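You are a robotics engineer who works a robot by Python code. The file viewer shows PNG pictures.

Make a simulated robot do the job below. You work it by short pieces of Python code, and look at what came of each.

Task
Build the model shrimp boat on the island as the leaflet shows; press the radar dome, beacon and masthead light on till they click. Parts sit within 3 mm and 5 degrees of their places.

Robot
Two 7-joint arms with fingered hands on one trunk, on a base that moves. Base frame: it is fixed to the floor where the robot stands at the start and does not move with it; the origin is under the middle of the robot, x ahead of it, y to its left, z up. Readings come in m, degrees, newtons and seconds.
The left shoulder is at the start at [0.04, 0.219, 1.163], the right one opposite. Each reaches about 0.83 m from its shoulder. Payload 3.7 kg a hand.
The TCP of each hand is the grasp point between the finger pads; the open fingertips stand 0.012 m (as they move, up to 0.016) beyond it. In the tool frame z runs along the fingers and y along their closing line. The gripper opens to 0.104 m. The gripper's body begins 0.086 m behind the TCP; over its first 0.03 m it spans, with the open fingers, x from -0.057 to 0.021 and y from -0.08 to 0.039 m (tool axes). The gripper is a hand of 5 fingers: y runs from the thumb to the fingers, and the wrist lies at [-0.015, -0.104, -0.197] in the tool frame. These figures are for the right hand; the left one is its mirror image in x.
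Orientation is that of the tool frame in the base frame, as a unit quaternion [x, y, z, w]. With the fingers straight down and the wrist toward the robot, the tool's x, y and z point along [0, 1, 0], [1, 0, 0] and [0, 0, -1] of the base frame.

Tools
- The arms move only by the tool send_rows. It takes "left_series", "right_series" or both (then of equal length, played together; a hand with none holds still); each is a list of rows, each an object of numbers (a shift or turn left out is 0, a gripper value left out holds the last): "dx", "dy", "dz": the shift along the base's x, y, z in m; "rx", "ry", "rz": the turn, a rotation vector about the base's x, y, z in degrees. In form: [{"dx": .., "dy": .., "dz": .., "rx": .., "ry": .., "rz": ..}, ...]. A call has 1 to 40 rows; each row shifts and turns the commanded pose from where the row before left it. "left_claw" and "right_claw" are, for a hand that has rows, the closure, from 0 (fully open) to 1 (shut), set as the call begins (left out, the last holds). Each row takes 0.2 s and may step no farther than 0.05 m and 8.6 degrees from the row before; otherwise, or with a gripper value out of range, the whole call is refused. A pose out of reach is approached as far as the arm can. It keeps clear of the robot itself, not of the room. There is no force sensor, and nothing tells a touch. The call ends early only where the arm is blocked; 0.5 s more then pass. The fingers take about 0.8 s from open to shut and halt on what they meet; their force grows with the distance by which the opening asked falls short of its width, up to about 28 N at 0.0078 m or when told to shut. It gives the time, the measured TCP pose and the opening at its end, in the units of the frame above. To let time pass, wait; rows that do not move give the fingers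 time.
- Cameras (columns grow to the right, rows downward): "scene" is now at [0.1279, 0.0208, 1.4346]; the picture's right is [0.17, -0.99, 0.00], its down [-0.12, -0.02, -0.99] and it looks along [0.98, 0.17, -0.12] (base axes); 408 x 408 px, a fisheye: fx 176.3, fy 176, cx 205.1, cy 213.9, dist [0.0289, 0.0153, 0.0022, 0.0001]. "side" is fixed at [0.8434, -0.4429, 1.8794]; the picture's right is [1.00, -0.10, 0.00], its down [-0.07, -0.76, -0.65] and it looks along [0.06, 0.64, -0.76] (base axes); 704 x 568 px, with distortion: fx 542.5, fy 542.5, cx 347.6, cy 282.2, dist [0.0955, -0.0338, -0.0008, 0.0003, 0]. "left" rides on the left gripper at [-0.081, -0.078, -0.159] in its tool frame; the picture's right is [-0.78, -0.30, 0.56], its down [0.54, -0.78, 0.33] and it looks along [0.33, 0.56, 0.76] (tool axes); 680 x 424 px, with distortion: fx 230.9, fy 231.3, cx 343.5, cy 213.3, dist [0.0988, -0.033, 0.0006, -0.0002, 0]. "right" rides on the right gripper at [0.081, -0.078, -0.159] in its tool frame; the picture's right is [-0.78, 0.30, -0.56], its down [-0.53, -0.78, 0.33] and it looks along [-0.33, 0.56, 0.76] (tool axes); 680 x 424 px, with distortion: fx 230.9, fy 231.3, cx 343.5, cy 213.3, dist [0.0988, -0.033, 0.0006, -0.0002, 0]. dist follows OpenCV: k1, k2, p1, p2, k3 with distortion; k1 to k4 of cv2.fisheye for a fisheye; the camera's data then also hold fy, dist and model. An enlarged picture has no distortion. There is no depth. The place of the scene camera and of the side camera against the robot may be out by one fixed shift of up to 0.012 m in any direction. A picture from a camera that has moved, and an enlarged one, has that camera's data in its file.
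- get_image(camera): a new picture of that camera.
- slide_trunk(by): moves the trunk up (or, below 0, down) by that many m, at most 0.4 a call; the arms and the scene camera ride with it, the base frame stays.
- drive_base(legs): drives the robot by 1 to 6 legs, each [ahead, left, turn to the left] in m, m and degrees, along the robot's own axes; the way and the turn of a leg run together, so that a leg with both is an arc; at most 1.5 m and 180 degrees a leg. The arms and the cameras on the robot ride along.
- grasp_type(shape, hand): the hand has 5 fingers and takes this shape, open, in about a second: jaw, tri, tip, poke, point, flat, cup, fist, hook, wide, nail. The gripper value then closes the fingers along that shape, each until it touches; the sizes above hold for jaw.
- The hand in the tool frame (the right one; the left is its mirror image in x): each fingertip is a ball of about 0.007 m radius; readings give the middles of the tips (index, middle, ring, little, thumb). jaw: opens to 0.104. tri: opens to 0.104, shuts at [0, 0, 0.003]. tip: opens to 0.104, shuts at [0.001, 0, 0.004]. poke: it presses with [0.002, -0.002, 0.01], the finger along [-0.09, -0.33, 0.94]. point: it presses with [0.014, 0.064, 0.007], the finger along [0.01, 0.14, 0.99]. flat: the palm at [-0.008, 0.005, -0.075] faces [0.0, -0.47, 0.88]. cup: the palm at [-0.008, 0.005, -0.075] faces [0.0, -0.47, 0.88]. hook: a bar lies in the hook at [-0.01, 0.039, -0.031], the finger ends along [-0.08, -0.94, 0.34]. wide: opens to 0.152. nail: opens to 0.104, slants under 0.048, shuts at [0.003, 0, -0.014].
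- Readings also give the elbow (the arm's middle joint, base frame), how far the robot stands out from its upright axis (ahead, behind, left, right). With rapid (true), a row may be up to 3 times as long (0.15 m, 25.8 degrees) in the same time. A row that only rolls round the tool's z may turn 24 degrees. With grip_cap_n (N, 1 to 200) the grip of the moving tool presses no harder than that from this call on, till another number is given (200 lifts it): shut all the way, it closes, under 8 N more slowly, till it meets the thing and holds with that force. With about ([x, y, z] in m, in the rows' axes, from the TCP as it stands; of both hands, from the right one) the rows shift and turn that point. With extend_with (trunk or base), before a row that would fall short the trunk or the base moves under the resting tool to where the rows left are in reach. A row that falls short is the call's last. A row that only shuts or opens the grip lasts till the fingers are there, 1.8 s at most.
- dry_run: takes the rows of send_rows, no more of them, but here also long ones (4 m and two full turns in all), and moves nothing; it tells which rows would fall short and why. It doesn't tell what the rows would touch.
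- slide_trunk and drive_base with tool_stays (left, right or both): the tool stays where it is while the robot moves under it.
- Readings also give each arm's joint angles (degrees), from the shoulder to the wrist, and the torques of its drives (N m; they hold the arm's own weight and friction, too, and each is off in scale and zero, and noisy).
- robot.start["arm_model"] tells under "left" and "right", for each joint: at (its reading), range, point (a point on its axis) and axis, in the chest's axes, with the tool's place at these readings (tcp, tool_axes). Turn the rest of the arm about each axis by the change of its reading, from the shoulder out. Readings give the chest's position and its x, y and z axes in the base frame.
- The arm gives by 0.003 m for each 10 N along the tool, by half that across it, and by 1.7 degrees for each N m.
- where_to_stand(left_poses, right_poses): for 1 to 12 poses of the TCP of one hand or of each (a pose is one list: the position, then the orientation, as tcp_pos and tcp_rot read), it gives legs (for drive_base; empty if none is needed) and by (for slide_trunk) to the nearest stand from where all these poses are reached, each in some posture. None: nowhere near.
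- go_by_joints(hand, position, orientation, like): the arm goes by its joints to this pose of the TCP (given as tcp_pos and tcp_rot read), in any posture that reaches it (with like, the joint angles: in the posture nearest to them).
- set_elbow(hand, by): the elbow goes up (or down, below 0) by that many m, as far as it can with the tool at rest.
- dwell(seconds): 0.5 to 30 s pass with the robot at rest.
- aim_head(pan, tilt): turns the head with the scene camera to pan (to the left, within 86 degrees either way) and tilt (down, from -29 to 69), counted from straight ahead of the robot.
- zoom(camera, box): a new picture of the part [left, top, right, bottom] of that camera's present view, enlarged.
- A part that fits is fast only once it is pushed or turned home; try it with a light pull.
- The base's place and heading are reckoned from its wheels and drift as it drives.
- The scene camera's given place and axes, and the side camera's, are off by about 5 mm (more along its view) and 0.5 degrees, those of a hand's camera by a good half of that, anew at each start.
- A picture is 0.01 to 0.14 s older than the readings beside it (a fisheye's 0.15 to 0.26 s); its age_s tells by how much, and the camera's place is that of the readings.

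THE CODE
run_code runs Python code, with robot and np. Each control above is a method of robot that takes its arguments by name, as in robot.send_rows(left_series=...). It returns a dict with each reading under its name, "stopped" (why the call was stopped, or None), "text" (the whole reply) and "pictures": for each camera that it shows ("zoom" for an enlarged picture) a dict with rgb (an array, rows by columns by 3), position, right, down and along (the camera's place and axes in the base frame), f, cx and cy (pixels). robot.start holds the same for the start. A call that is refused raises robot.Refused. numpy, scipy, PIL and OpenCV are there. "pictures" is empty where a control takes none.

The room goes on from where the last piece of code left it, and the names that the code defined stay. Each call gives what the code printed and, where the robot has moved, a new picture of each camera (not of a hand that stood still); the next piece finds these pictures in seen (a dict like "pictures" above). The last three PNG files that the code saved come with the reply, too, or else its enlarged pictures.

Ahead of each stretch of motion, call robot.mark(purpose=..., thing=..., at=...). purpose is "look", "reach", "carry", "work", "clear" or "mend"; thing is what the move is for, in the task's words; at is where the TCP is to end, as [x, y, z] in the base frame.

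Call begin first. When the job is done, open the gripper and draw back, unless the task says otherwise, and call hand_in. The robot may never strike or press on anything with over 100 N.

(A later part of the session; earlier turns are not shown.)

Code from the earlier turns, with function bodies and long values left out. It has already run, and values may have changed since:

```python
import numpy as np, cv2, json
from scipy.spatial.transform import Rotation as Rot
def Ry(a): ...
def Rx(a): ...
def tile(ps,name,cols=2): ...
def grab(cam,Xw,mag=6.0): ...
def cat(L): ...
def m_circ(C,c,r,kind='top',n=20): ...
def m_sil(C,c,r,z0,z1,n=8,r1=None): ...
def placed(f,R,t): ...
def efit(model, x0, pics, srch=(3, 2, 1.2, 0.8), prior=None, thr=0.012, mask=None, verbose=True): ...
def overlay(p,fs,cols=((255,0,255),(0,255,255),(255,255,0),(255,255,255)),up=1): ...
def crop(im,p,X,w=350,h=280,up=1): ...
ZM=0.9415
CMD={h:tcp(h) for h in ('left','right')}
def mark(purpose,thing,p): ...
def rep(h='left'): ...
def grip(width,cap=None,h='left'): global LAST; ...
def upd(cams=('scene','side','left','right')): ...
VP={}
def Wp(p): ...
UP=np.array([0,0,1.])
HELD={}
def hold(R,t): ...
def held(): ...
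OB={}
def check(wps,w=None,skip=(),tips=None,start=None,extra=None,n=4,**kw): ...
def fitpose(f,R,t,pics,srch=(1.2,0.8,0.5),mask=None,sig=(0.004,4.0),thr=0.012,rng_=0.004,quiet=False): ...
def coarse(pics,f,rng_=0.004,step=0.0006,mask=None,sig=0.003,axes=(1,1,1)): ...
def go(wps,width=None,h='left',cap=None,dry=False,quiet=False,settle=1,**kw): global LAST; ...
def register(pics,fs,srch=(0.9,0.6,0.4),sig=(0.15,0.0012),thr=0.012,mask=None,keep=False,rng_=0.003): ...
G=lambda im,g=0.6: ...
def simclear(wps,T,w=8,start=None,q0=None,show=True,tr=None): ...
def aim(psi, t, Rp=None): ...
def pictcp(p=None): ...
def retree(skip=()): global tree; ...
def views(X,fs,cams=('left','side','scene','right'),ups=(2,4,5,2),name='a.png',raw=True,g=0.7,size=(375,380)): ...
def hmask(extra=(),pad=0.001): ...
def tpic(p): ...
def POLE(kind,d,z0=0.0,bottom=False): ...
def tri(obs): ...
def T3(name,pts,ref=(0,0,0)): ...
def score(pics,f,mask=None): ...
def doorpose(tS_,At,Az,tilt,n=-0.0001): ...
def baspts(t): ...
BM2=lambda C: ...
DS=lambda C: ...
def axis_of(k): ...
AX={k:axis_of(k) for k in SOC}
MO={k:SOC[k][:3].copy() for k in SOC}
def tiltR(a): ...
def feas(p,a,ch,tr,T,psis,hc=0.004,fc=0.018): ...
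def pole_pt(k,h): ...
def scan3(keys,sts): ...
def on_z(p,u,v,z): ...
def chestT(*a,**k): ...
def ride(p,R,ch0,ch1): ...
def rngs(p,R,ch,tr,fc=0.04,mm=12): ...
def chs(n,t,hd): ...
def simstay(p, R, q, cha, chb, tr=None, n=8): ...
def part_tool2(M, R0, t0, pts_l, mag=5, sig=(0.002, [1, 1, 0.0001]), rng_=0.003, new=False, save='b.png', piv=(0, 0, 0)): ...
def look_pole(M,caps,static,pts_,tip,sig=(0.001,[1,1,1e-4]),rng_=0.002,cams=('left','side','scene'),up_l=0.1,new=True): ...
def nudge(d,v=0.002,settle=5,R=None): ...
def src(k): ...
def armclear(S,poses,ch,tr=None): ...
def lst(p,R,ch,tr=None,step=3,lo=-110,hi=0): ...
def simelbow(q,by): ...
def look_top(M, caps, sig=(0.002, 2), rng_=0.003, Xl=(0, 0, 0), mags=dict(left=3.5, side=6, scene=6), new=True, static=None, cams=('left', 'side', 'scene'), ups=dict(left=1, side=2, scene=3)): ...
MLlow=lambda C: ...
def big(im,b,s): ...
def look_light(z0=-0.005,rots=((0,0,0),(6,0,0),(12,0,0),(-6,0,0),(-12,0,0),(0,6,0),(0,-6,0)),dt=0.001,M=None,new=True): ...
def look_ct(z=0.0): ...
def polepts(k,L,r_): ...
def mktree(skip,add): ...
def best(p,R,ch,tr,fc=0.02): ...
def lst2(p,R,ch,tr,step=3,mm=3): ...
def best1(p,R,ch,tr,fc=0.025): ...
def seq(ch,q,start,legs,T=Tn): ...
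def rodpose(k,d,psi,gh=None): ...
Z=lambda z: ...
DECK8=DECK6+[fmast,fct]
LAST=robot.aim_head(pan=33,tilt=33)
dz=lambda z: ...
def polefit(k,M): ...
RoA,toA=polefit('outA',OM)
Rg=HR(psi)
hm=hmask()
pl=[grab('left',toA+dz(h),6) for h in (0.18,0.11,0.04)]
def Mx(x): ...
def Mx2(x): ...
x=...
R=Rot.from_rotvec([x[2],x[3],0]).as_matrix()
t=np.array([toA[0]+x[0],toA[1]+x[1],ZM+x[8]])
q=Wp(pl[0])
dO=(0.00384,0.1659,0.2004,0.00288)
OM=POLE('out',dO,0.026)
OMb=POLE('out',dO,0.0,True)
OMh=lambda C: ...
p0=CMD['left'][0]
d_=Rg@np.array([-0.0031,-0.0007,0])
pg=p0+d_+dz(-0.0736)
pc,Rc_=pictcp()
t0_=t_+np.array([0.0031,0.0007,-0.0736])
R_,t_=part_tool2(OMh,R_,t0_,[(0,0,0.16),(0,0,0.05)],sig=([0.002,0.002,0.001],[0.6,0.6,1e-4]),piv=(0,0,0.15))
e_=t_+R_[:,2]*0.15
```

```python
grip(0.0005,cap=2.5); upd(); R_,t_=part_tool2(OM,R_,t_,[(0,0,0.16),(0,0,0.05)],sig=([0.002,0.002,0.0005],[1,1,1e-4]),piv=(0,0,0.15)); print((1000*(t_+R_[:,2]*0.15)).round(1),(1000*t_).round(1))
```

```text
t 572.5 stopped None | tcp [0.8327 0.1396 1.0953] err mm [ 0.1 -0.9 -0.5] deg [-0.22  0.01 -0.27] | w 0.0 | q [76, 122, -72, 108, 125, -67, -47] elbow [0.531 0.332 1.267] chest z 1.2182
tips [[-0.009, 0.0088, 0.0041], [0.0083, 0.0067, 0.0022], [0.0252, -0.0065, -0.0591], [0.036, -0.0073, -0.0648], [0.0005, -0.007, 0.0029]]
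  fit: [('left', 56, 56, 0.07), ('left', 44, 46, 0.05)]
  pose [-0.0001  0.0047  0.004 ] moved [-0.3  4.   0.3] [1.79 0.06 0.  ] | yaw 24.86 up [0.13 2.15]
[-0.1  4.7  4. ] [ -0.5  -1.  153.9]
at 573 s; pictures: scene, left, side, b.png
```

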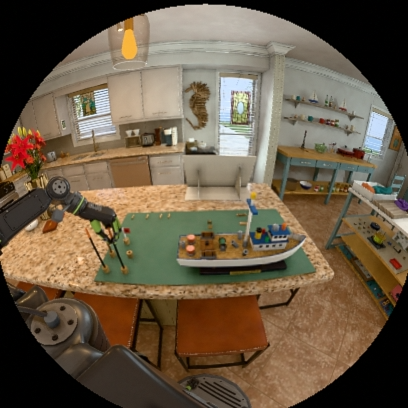

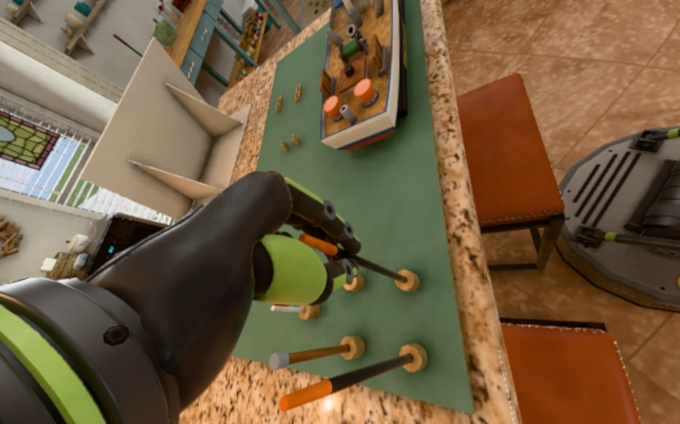

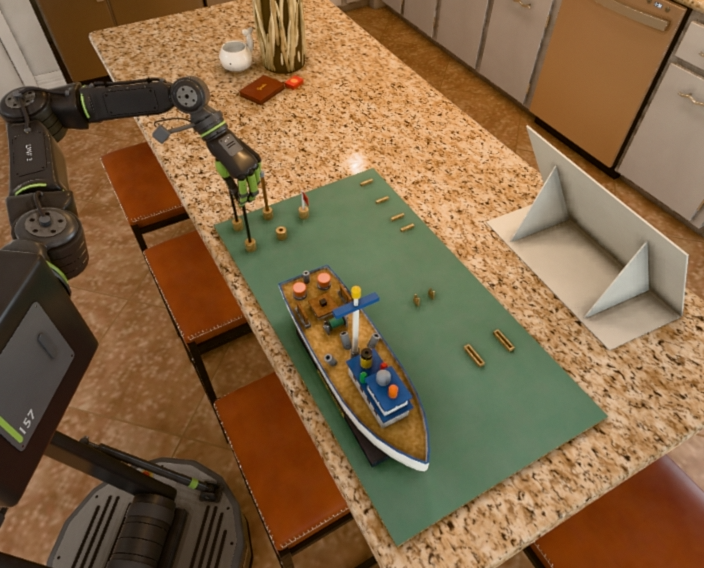

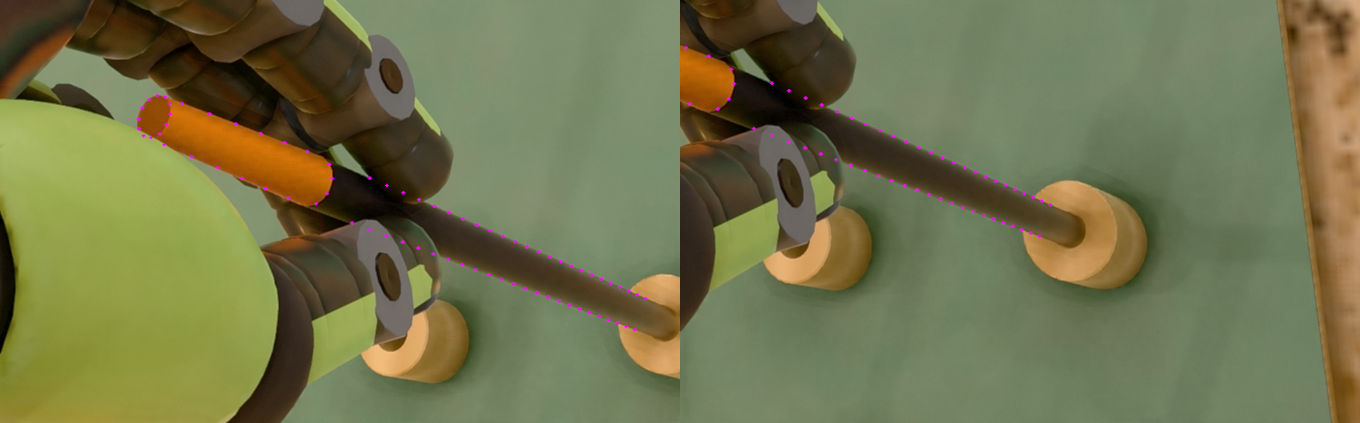

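```python
HELD['R']=R_.copy(); HELD['t']=t_.copy(); OB.pop('outA_rod'); retree(); T=np.array(LAST['left_fingertips'])
p0,R0=CMD['left']; a0=held()[0][:,2]; print(a0.round(3))
mark('carry','outrigger',rodpose('port',-0.0205,-35)[0]); go([(p0+0.013*(a0+UP)/2,R0,0.008)],settle=1)
upd(); R_,t_=part_tool2(OM,HELD['R'],HELD['t'],[(0,0,0.16),(0,0,0.05)],sig=([0.002,0.002,0.003],[1,1,1e-4]),piv=(0,0,0.15),rng_=0.004); print((1000*(t_+R_[:,2]*0.15)).round(1),(1000*t_).round(1)); print(LAST['left_fingertips'])
```

```text
[ 0.018 -0.033  0.999]
t 573.4 stopped None | tcp [0.8302 0.1408 1.1069] err mm [-2.6  0.5 -1.9] deg [-0.22  0.01 -0.27] | w 0.0 | q [76, 122, -69, 108, 126, -69, -46] elbow [0.529 0.331 1.267] chest z 1.2182
  fit: [('left', 54, 55, 0.06), ('left', 41, 43, 0.04)]
  pose [-0.      0.0048  0.0043] moved [0.1 0.1 0.3] [0.09 0.16 0.  ] | yaw 24.85 up [-0.03  2.24]
[-0.   4.8  4.3] [  0.   -1.1 154.2]
[[-0.009, 0.0088, 0.0041], [0.0083, 0.0067, 0.0022], [0.0252, -0.0069, -0.0603], [0.036, -0.0065, -0.0649], [0.0005, -0.007, 0.0029]]
at 573 s; pictures: scene, left, side, b.png
```

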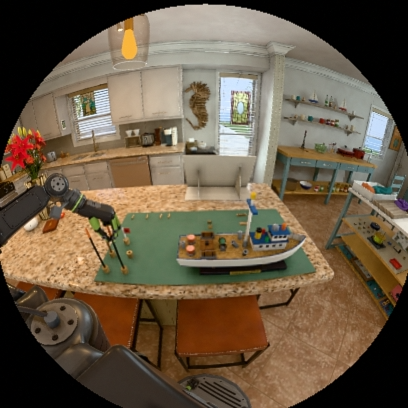

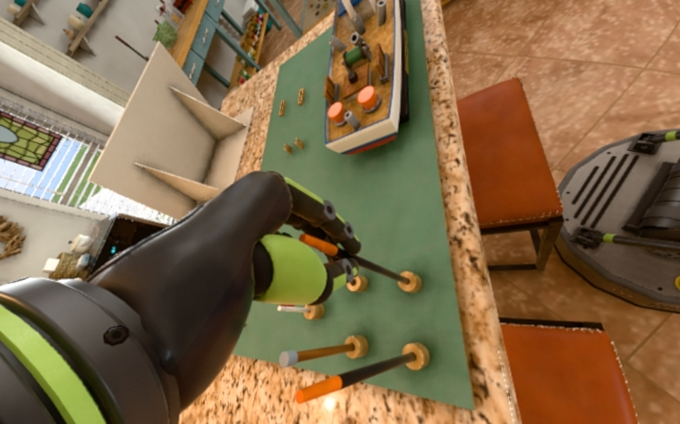

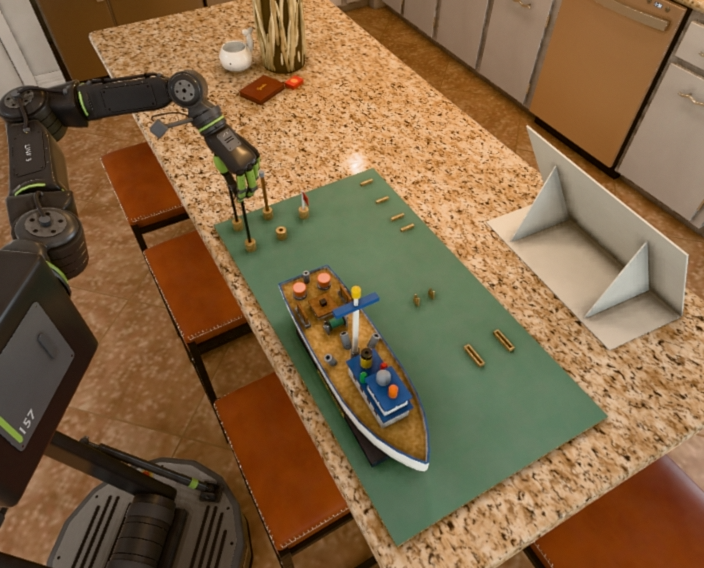

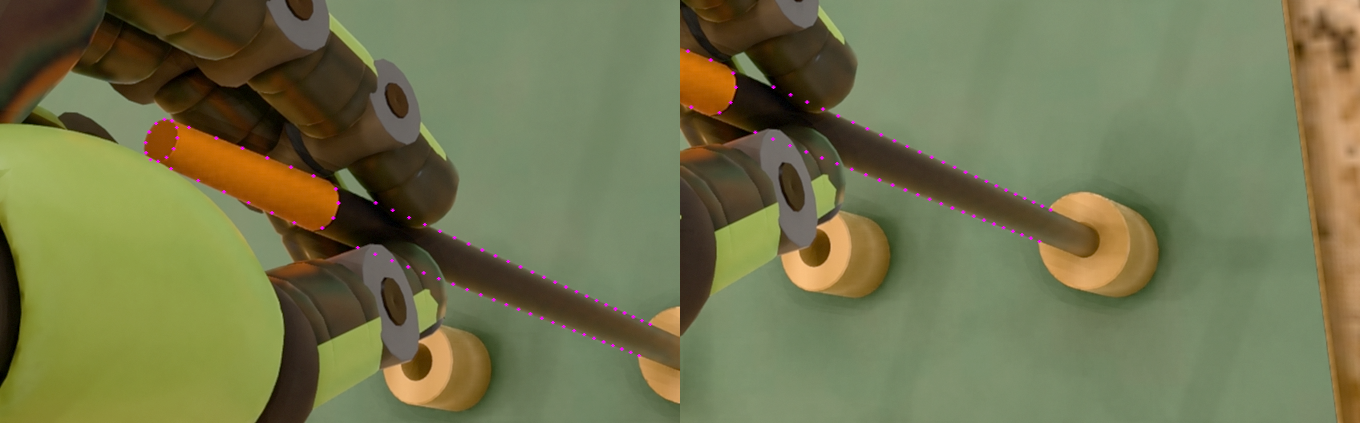

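```python
HELD['R']=R_.copy(); HELD['t']=t_.copy()
go([(p0+0.036*(a0+UP)/2,R0,0.014)],settle=1)
upd(); R_,t_=part_tool2(OMb,HELD['R'],HELD['t'],[(0,0,0.16),(0,0,0.03)],sig=([0.002,0.002,0.002],[1.5,1.5,1e-4]),piv=(0,0,0.15)); print('foot moved in tool',(1000*(t_-HELD['t'])).round(1))
HELD['R']=R_.copy(); HELD['t']=t_.copy()
nrm=lambda v:np.array(v,float)/np.linalg.norm(v)
aP=AX['port']; mP=MO['port']
wps=[aim(-60,np.array([0.87,0.09,1.035]),nrm(UP+0.1*aP)),aim(-48,np.array([0.945,-0.05,1.085]),nrm(UP+aP)),aim(-38,np.array([0.953,-0.20,1.09]),aP),aim(-35,mP+0.028*aP+[0.002,0.008,0],aP),aim(-35,mP+0.014*aP,aP)+(0.012,)]
ex=[(HELD['t'],HELD['t']+HELD['R'][:,2]*0.13,0.004)]
simclear(wps,T); check(wps,tips=T,extra=ex,n=8); go(wps,dry=True,w=8)
```

```text
t 574.4 stopped None | tcp [0.8315 0.1396 1.1296] err mm [-1.5 -0.4 -2.2] deg [-0.22  0.01 -0.27] | w 0.0 | q [76, 121, -65, 106, 126, -73, -44] elbow [0.537 0.329 1.273] chest z 1.2182
  fit: [('left', 42, 48, 0.05), ('left', 35, 38, 0.04)]
  pose [-0.0082 -0.0029 -0.0217] moved [ -8.1  -7.7 -26. ] [-7.73  8.65  0.  ] | yaw 24.58 up [-8.64 -5.45]
foot moved in tool [ 14.4  12.5 -28.3]
16 rows (hand,caps,forearm,table,joint): [(56, 12, 142, 277, 27), (78, 12, 145, 289, 34), (114, 12, 138, 303, 29), (152, 12, 115, 273, 21), (154, 1, 85, 245, 15), (154, 1, 65, 233, 10), (159, 1, 68, 243, 9), (161, 1, 84, 253, 9), (156, 1, 107, 261, 10), (140, 1, 137, 270, 10), (114, 1, 175, 282, 11), (90, 1, 200, 291, 12), (70, 1, 173, 290, 14), (57, 11, 155, 284, 16), (52, 11, 149, 279, 16), (51, 11, 147, 277, 17)]
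  end q [95, 29, -57, 39, 80, -98, 18] elbow [ 0.797 -0.026  1.266] wrist [ 1.011 -0.188  1.384]
  clearances mm (pose/52,capsule): [('sock_port', 10, 51, 18), ('rim', 23, 51, 18), ('deck', 33, 51, 18), ('roof', 34, 51, 18), ('doorP', 37, 35, 18), ('dh', 41, 51, 18), ('outA', 42, 0, 18), ('skirt', 42, 51, 18)]
16 every row is in reach
at 574 s; pictures: scene, left, side, b.png
```

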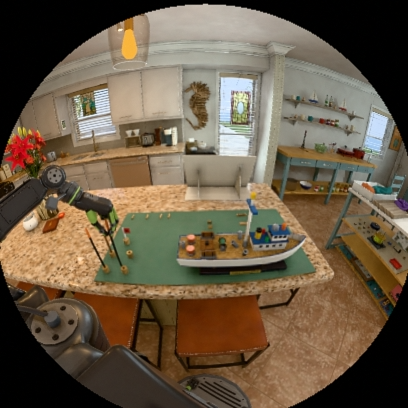

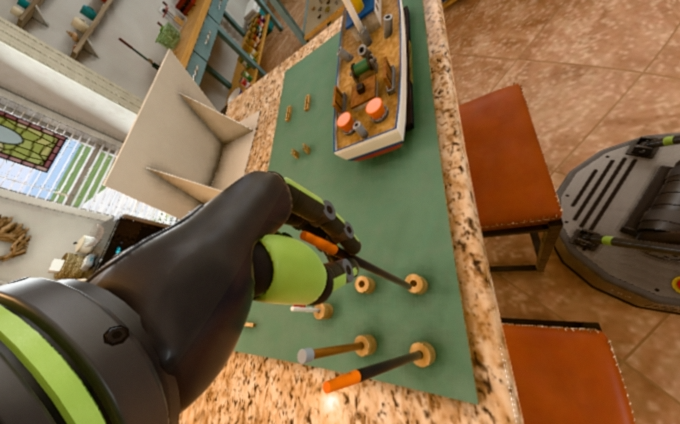

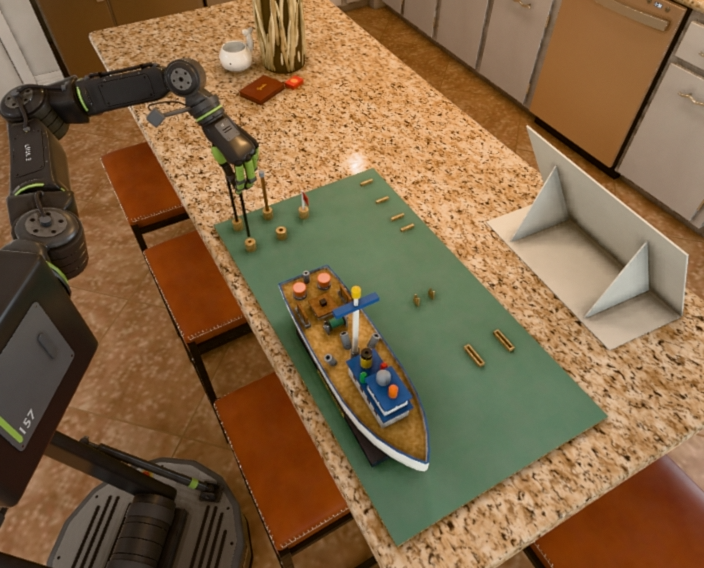

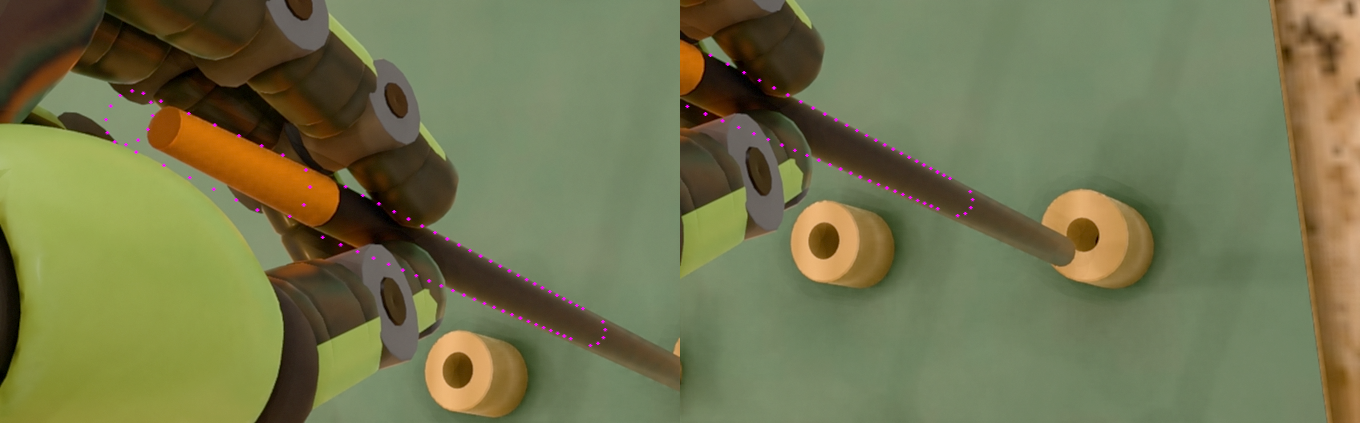

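```python
def rod_tool(M,R0,t0,hp,hs,rots=None,sig=([0.0007,0.001,0.001],[2,2,1e-4]),new=False,save='b.png',mag=5):
    # held rod in the tool frame from the hand camera; tries several tilts about the pinch
    if new: upd()
    pc,Rc_=pictcp(); piv=np.array([0,0,hp]); Mp=placed(M,np.eye(3),-piv); p0s=[grab('left',pc+Rc_@(t0+R0[:,2]*h),mag) for h in hs]; ps=[tpic(p) for p in p0s]; hm=hmask(); qs={id(p):(p0,Wp(p0)) for p,p0 in zip(ps,p0s)}
    mask=lambda pp,q,P,uv: hm(*qs[id(pp)],P@Rc_.T+pc,uv); tp=t0+R0@piv; c=[]
    for a in np.arange(-8,8.1,0.5):
        for b in np.arange(-8,8.1,0.5):
            R=Rx(a)@Ry(b)@R0; c.append((score(ps,placed(Mp,R,tp),mask),a,b))
    c.sort(reverse=True); print('  best tilts',[(round(s),a,b) for s,a,b in c[:5]]); out=[]
    for s,a,b in c[:4]:
        R,t=fitpose(Mp,Rx(a)@Ry(b)@R0,tp,ps,mask=mask,sig=sig,rng_=0,quiet=True,srch=(1.0,0.7,0.4)); out.append((score(ps,placed(Mp,R,t),mask),R,t))
    s,R,t=max(out,key=lambda o:o[0]); print('  scores',[round(o[0]) for o in out],'pinch',(1000*t).round(1),'axis',np.degrees(R[:2,2]).round(2)); t=t-R@piv; print('  foot',(1000*t).round(1))
    if save: tile([G(overlay(p,[placed(M,R,t)]),0.75) for p in ps[:2]],save,2)
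    return R,t
R0_=Rx(2.2)@np.diag([1.,-1,-1]); R0_=R0_ if R0_[1,2]>0 else Rx(-2.2)@np.diag([1.,-1,-1]); t0_=np.array([0,0.0048,0.0043])-R0_[:,2]*0.15
import time; t1=time.time(); R_,t_=rod_tool(OMb,R0_,t0_,0.15,(0.16,0.03)); print(time.time()-t1)
HELD['R']=R_.copy(); HELD['t']=t_.copy(); pc,Rc_=pictcp(); Rw,tw=Rc_@R_,pc+Rc_@t_
ps=views(tw+Rw[:,2]*0.04,[placed(OMb,Rw,tw)],cams=('side','scene'),ups=(2,3),size=(600,420),raw=False)
```

```text
best tilts [(62, np.float64(3.0), np.float64(0.0)), (61, np.float64(-2.5), np.float64(4.5)), (60, np.float64(-2.0), np.float64(4.0)), (60, np.float64(0.0), np.float64(2.5)), (60, np.float64(0.5), np.float64(2.0))]
  scores [85, 71, 74, 88] pinch [-0.4  4.5  3.4] axis [-1.69  3.28]
  foot [  4.   -4.  153.1]
11.267731428146362
at 574 s; pictures: b.png, a.png
```

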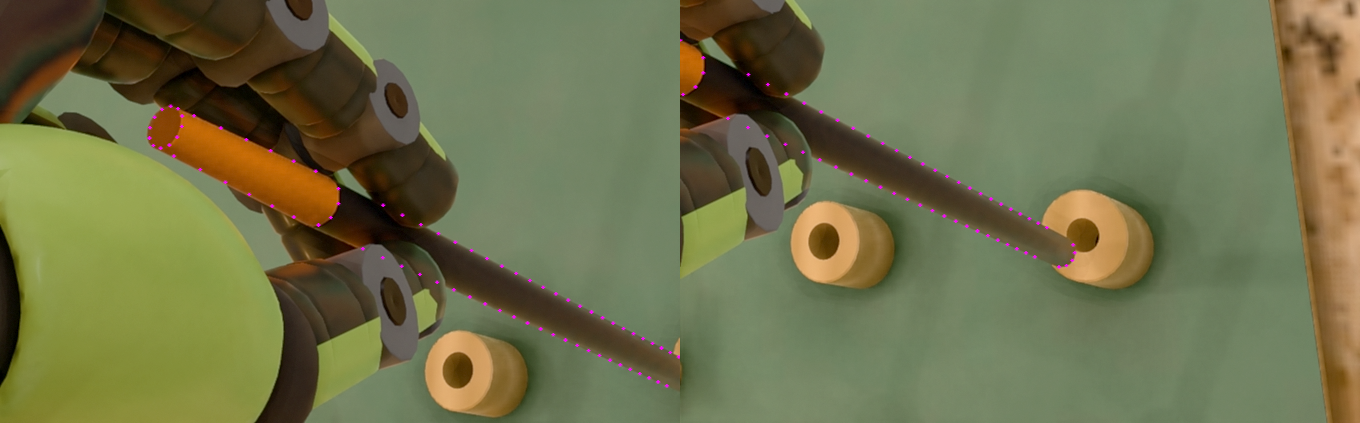

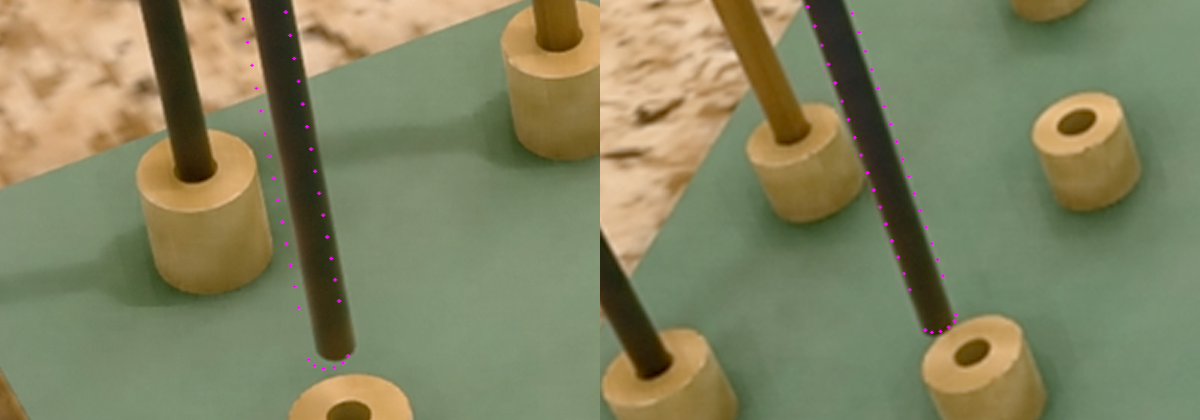

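```python
wps=[aim(-60,np.array([0.87,0.09,1.035]),nrm(UP+0.1*aP)),aim(-48,np.array([0.948,-0.05,1.085]),nrm(UP+aP)),aim(-38,np.array([0.953,-0.20,1.088]),aP),aim(-35,mP+0.030*aP+[0.002,0.010,0],aP),aim(-35,mP+0.018*aP+[0.002,0.001,0],aP)+(0.012,)]
ex=[(HELD['t'],HELD['t']+HELD['R'][:,2]*0.13,0.004)]
o=simclear(wps,T); check(wps,tips=T,extra=ex,n=8)
if go(wps,dry=True,w=8):
    go(wps,w=8,settle=5); print(LAST['left_fingertips'])
    R_,t_=rod_tool(OMb,HELD['R'],HELD['t'],0.15,(0.16,0.03),new=True)
```

```text
16 rows (hand,caps,forearm,table,joint): [(55, 12, 144, 279, 26), (77, 12, 155, 297, 30), (111, 12, 163, 319, 36), (147, 12, 156, 309, 34), (177, 1, 128, 275, 27), (177, 1, 88, 244, 18), (183, 1, 64, 235, 13), (186, 1, 67, 238, 11), (183, 1, 86, 245, 10), (155, 1, 113, 253, 10), (129, 1, 147, 265, 10), (106, 1, 180, 275, 12), (85, 1, 186, 278, 13), (69, 11, 166, 276, 15), (63, 11, 157, 272, 15), (61, 11, 155, 270, 15)]
  end q [94, 30, -48, 50, 67, -99, 20] elbow [ 0.799 -0.02   1.26 ] wrist [ 0.978 -0.19   1.418]
  clearances mm (pose/53,capsule): [('sock_port', 15, 52, 18), ('outA', 16, 0, 18), ('rim', 26, 52, 18), ('doorP', 36, 36, 18), ('deck', 37, 52, 18), ('roof', 37, 52, 18), ('dh', 45, 52, 18), ('basP', 45, 32, 18)]
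16 every row is in reach
t 579.3 stopped None | tcp [ 0.9851 -0.2719  1.2079] err mm [-2.3  0.3 -1.9] deg [ 0.13  0.13 -0.02] | w 0.0 | q [94, 28, -47, 49, 65, -100, 20] elbow [ 0.8   -0.024  1.258] chest z 1.2175
[[-0.009, 0.0088, 0.0041], [0.0083, 0.0067, 0.0022], [0.0252, -0.0069, -0.0603], [0.036, -0.0065, -0.0649], [0.0005, -0.007, 0.0029]]
  best tilts [(74, np.float64(0.0), np.float64(0.5)), (69, np.float64(0.5), np.float64(0.0)), (66, np.float64(-4.5), np.float64(4.5)), (64, np.float64(-0.5), np.float64(1.0)), (61, np.float64(-5.0), np.float64(5.0))]
  scores [78, 81, 66, 81] pinch [-0.7  4.2  2.5] axis [-2.49  2.84]
  foot [  5.8  -3.2 152.2]
at 579 s; pictures: scene, left, side, b.png
```

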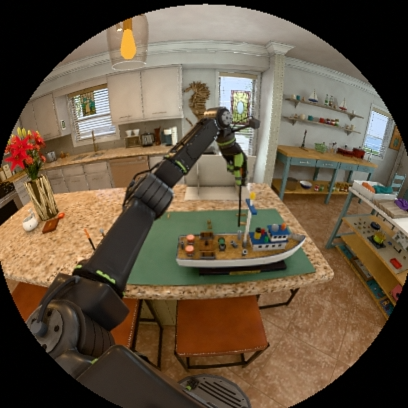

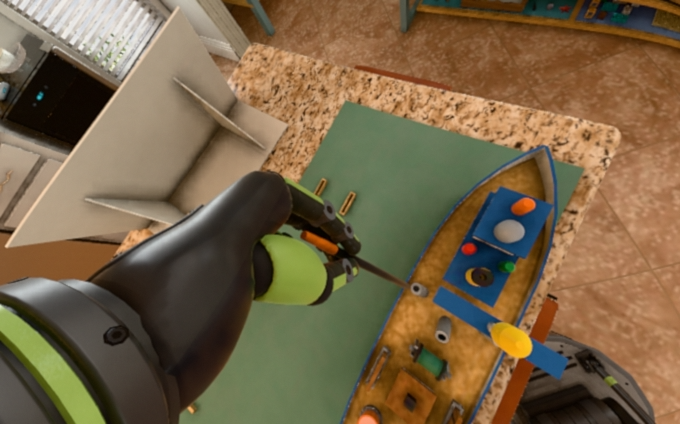

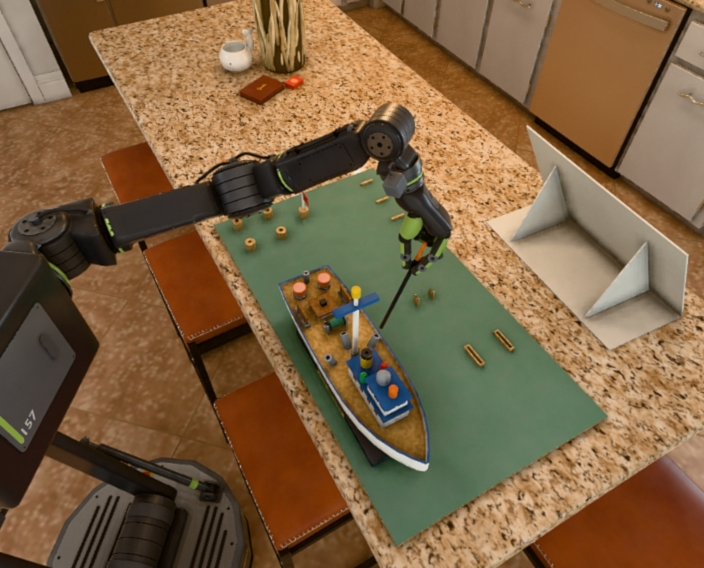

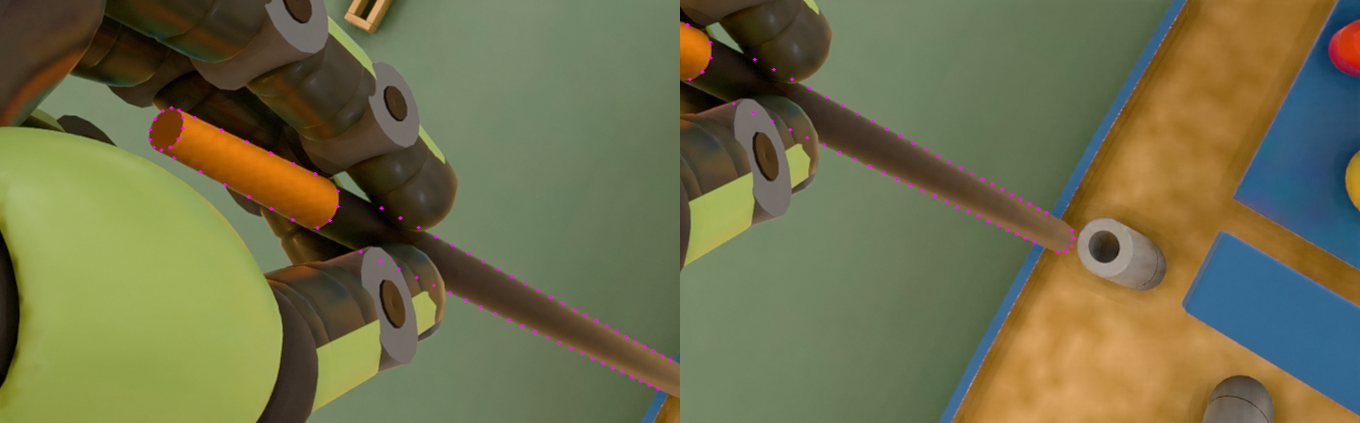

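```python
HELD['R']=R_.copy(); HELD['t']=t_.copy()
capsO=[((0,0,0.003),(0,0,0.2),0.0052)]; ptsO=[(0.89,-0.27,1.05),(0.87,-0.17,1.04)]
def sockerr(R,t,k):
    S=tiltR(AX[k]); print('  foot in socket frame mm',(1000*S.T@(t-MO[k])).round(2),'rod tilt deg',np.degrees(S.T@R[:,2])[:2].round(2)); return S.T@(t-MO[k])
R2,t2=look_pole(OMb,capsO,DECK8,ptsO,mP,sig=(0.002,[1.0,1.0,1e-4]),rng_=0.004,up_l=0.12); sockerr(R2,t2,'port')
ps=views(mP,[lambda C:cat([g(C) for g in DECK8])],cams=('left','side','scene'),ups=(3,6,7),size=(490,380),name='b.png')
```

```text
reg ('left', 194) inl 1202/1408 things seemed off by [-0.4  0.5  0.1] rot [-0.15  0.06  0.05]
  reg ('scene', 194) inl 2192/2454 things seemed off by [-0.2  1.   0.5] rot [0.04 0.03 0.04]
  fit: [('left', 9, 12, 0.12), ('side', 39, 43, 0.18), ('scene', 40, 44, 0.19), ('left', 21, 29, 0.21), ('side', 68, 71, 0.13), ('scene', 50, 51, 0.24)]
  pose [ 0.9374 -0.2737  1.0653] moved [-0.3 -0.5 -0.6] [ 0.12  0.05 -0.  ] | yaw 57.23 up [19.84 -0.88]
foot-mouth [10.02  1.53 16.54]
  foot in socket frame mm [ 3.42  1.65 19.03] rod tilt deg [-0.76 -0.53]
at 579 s; pictures: a.png, b.png
```

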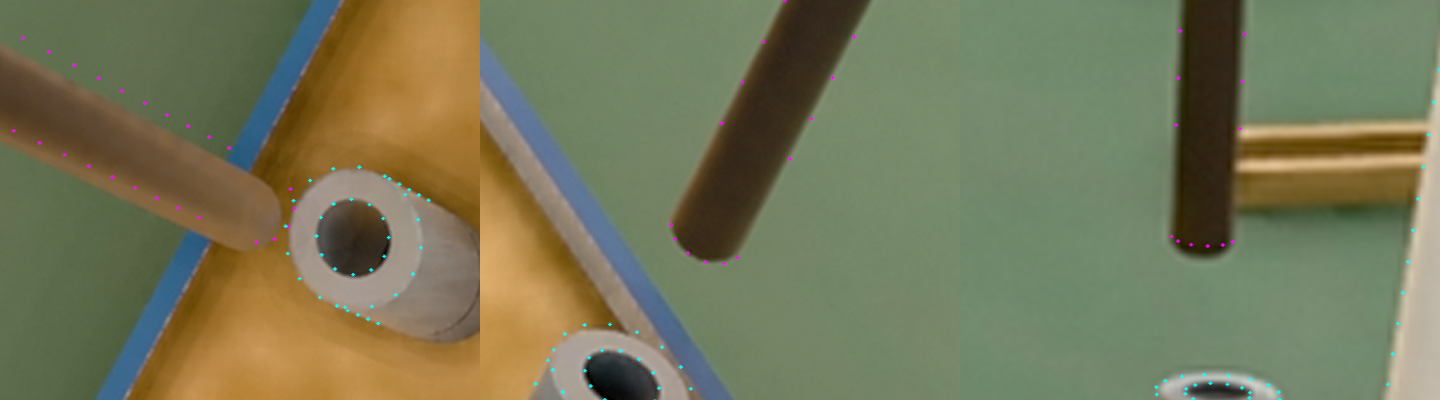

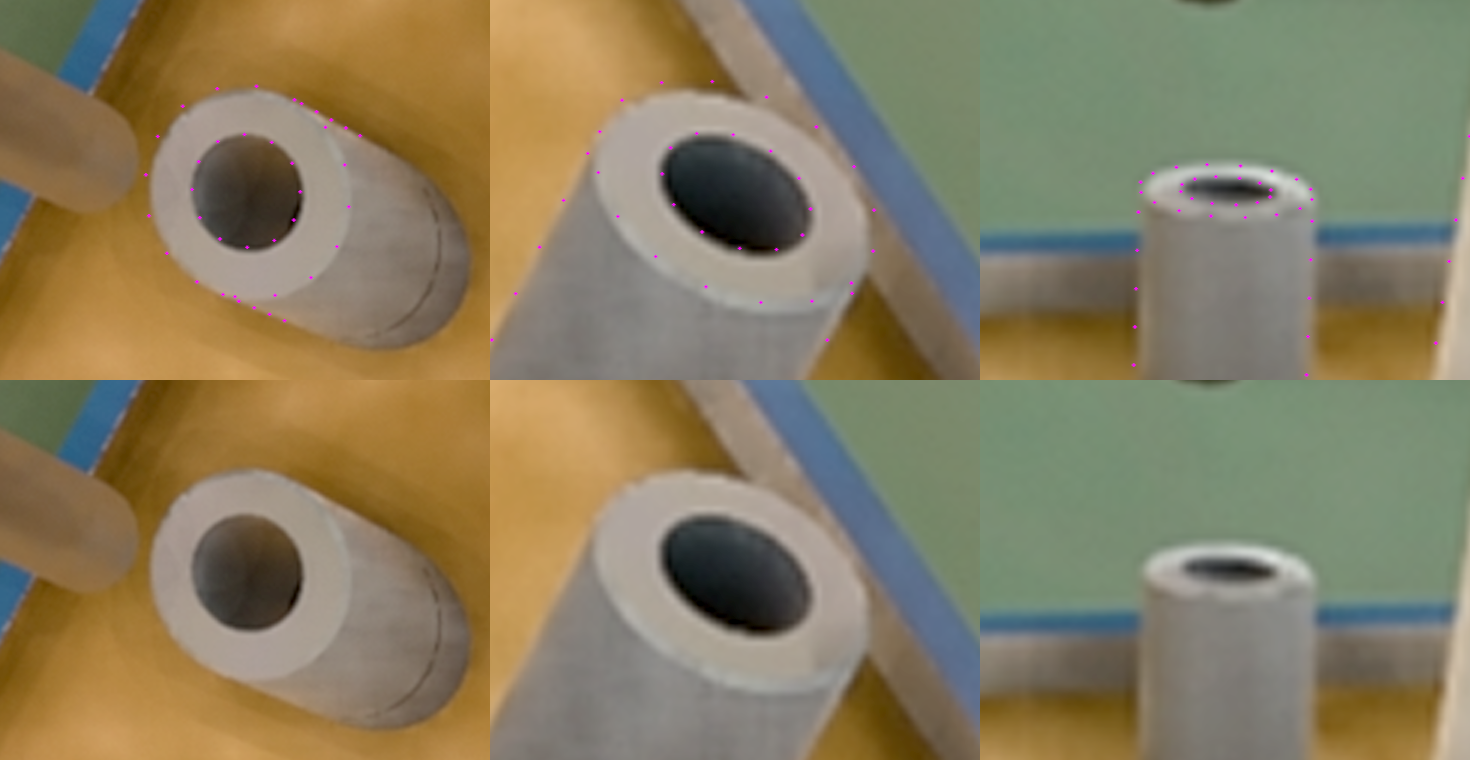

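```python
def SOCK(ri,ro,L=0.016): return lambda C: cat([m_circ(C,(0,0,0),ri,'top',28),m_circ(C,(0,0,0),ro,'top',28),m_sil(C,(0,0),ro,-L,-0.002,10)])
R1,t1=held(); mb=hmask(extra=[(t1+R1@np.array(a_),t1+R1@np.array(b_),r_) for a_,b_,r_ in capsO])
psS=[grab(c,mP+0.005*aP,6) for c in ('left','side','scene')]
Sx=lambda x: placed(SOCK(0.004+x[5],0.0075+x[6]),Rot.from_rotvec([x[3],x[4],0]).as_matrix()@tiltR(aP),mP+x[:3])
xs=efit(Sx,np.zeros(7),psS,srch=(1.0,0.7,0.5,0.35),mask=mb,prior=[0.001]*3+[0.02]*2+[0.0005,0.0005],thr=0.008); print('socket',(1000*xs).round(2),Rot.from_rotvec([xs[3],xs[4],0]).apply(aP))
def FOOT(r_,L=0.05): return lambda C: cat([m_sil(C,(0,0),r_,0.001,L,30),m_circ(C,(0,0,0),r_,'bottom',20)])
Fx=lambda x: placed(FOOT(0.0037+x[5]),Rot.from_rotvec([x[3],x[4],0]).as_matrix()@R2,t2+x[:3])
xf=efit(Fx,np.array([0,0.001,-0.001,0,0,0]),psS,srch=(2.0,1.5,1.0,0.7,0.4),mask=hmask(),prior=[0.002]*3+[0.01]*2+[0.0005],thr=0.006); print('foot',(1000*xf).round(2))
tile([G(crop(overlay(p,[Fx(xf),Sx(xs)],up=u),p,mP+0.012*aP,490,480,u),0.75) for p,u in zip(psS,(2,3,5))],'a.png',3)
```

```text
  fit: [('left', 71, 72, 0.06), ('side', 67, 76, 0.13), ('scene', 73, 76, 0.33)]
socket [ -0.17  -0.05  -0.15  -3.94 -10.33   0.05   0.02] [ 0.3489 -0.0026  0.9371]
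  fit: [('left', 68, 68, 0.04), ('side', 38, 69, 0.15), ('scene', 8, 41, 1.5)]
foot [ 0.78  1.53 -1.71  0.34 -0.83  0.22]
at 579 s; pictures: a.png
```

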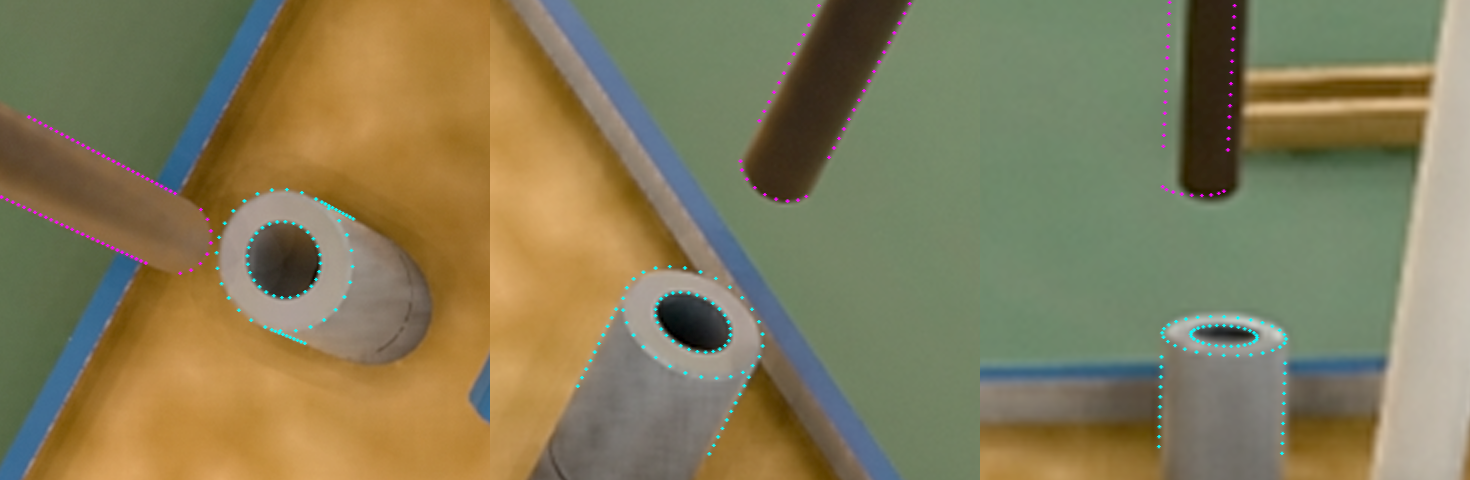

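```python
LAST=robot.dwell(seconds=0.5); rep()
def foot_look(k,R1,t1,r_=0.0037,caps=None,static=None,pts_=None,ri=0.00405,ro=0.0075,cams=('left','side','scene'),srch=(2.0,1.5,1.0,0.7,0.4),L=0.05,z0=None,new=True,sig=0.002):
    # the rod's foot against a socket: each camera is registered on the deck, then shifted onto the socket itself
    if new: upd()
    caps=caps or capsO; a=AX[k]; mo=MO[k]; hm=hmask(); mb=hmask(extra=[(t1+R1@np.array(a_),t1+R1@np.array(b_),r__) for a_,b_,r__ in caps]); S0=placed(SOCK(ri,ro),tiltR(a),mo); ps=[]; offs=[]
    for c in cams:
        p=grab(c,mo+0.008*a,6)
        if c!='side': register([p]+[grab(c,np.array(P),3 if c=='left' else 6) for P in (pts_ or ptsO)],static or DECK8,mask=mb)
        q=Wp(p); x=efit(lambda x:placed(SOCK(ri,ro),tiltR(a),mo+x[0]*q['right']+x[1]*q['down']),np.zeros(2),[p],srch=(0.8,0.5,0.35),mask=mb,prior=[0.0005]*2,thr=0.008,verbose=False)
        d=x[0]*q['right']+x[1]*q['down']; offs.append((1000*x).round(2).tolist()); p=dict(p); key=(c,'loc'); VP[key]=(q['position']-d,np.stack([q['right'],q['down'],q['along']],1)); p['vid']=key; p['cam']=c+'_'; ps.append(p)
    M=FOOT(r_,L) if z0 is None else (lambda C:m_sil(C,(0,0),r_,z0,L,30))
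    Fx=lambda x: placed(M,Rot.from_rotvec([x[3],x[4],0]).as_matrix()@R1,t1+x[:3])
    def m2(p,q,P,uv): p=dict(p); p['cam']=p['cam'][:-1]; q=dict(q); q['cam']=p['cam']; return hm(p,q,P,uv)
    x0=np.r_[coarse(ps,Fx(np.zeros(5)),0.003,0.0005,m2,sig=0.003),0,0]
    x=efit(Fx,x0,ps,srch=srch[1:],mask=m2,prior=[sig]*3+[0.01]*2,thr=0.006); R=Rot.from_rotvec([x[3],x[4],0]).as_matrix()@R1; t=t1+x[:3]
    print('  socket offsets',offs); e=sockerr(R,t,k)
    tile([G(crop(overlay(p,[Fx(x),S0],up=u),p,mo+0.008*a,490,480,u),0.75) for p,u in zip(ps,(2,3,5))],'a.png',3); return R,t,e
MO['port']=mP=mP+xs[:3]; AX['port']=aP=nrm(0.5*aP+0.5*Rot.from_rotvec([xs[3],xs[4],0]).apply(aP))
R2,t2,e=foot_look('port',R2,t2)
```

```text
t 579.8 stopped None | tcp [ 0.985  -0.2721  1.2078] err mm [-2.3  0.1 -2. ] deg [ 0.12  0.14 -0.12] | w 0.0 | q [94, 28, -47, 49, 65, -100, 20] elbow [ 0.8   -0.024  1.258] chest z 1.2175
  reg ('left', 195) inl 1210/1409 things seemed off by [-0.3  0.5  0. ] rot [-0.14  0.05  0.05]
  reg ('scene', 195) inl 2196/2435 things seemed off by [-0.5  1.   0.7] rot [0.07 0.04 0.03]
  fit: [('left_', 37, 68, 0.16), ('side_', 69, 69, 0.04), ('scene_', 69, 69, 0.11)]
  socket offsets [[0.0, 0.11], [0.01, 0.18], [0.25, -0.18]]
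  foot in socket frame mm [ 4.96  3.15 17.35] rod tilt deg [-0.01 -0.54]
at 580 s; pictures: scene, side, a.png
```

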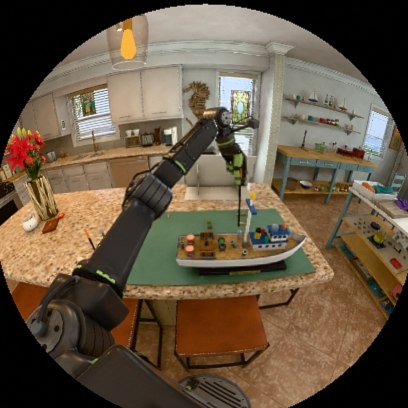

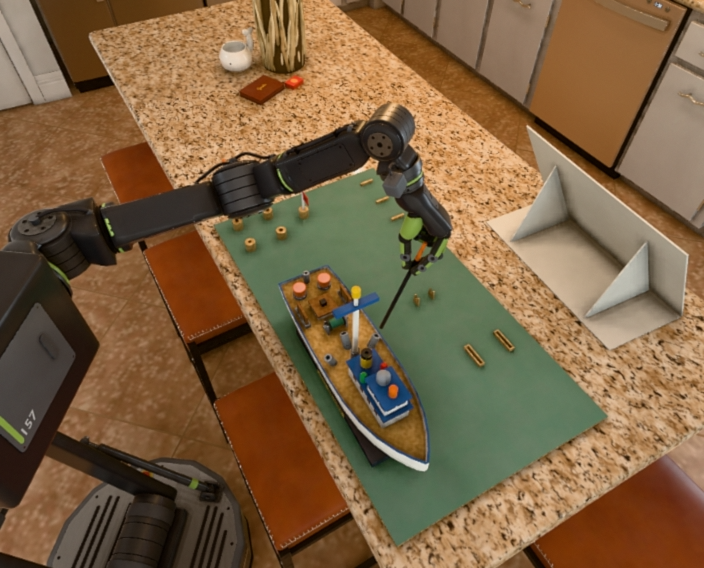

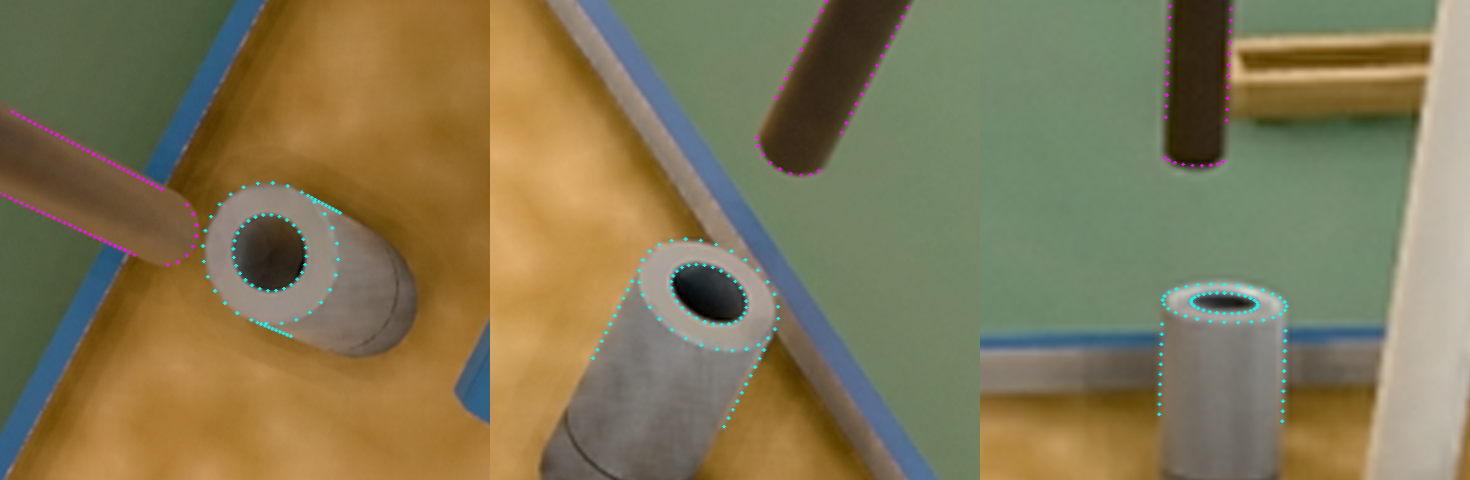

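```python
hold(R2,t2); SP=tiltR(aP); p0=CMD['left'][0]; Rh=CMD['left'][1]
go([(p0+SP@np.array([-0.0045,-0.0029,-0.008]),Rh,0.005),(p0+SP@np.array([-e[0],-e[1],0.003-e[2]]),Rh,0.003)],settle=6)
R2,t2,e=foot_look('port',*held())
```

```text
t 582.5 stopped None | tcp [ 0.9753 -0.2751  1.1969] err mm [-2.3  0.1 -1.2] deg [ 0.12  0.14 -0.12] | w 0.0 | q [92, 30, -48, 54, 67, -99, 23] elbow [ 0.799 -0.016  1.248] chest z 1.2188
  reg ('left', 196) inl 1165/1385 things seemed off by [-0.6  1.2 -0.6] rot [-0.06  0.12  0.13]
  reg ('scene', 196) inl 2151/2422 things seemed off by [-0.4  1.   0.5] rot [0.01 0.06 0.04]
  fit: [('left_', 44, 68, 0.17), ('side_', 66, 69, 0.09), ('scene_', 69, 69, 0.12)]
  socket offsets [[0.18, 0.23], [0.11, -0.03], [0.15, -0.4]]
  foot in socket frame mm [-0.9  -0.99  3.83] rod tilt deg [-0.28 -0.52]
at 583 s; pictures: scene, left, side, a.png
```

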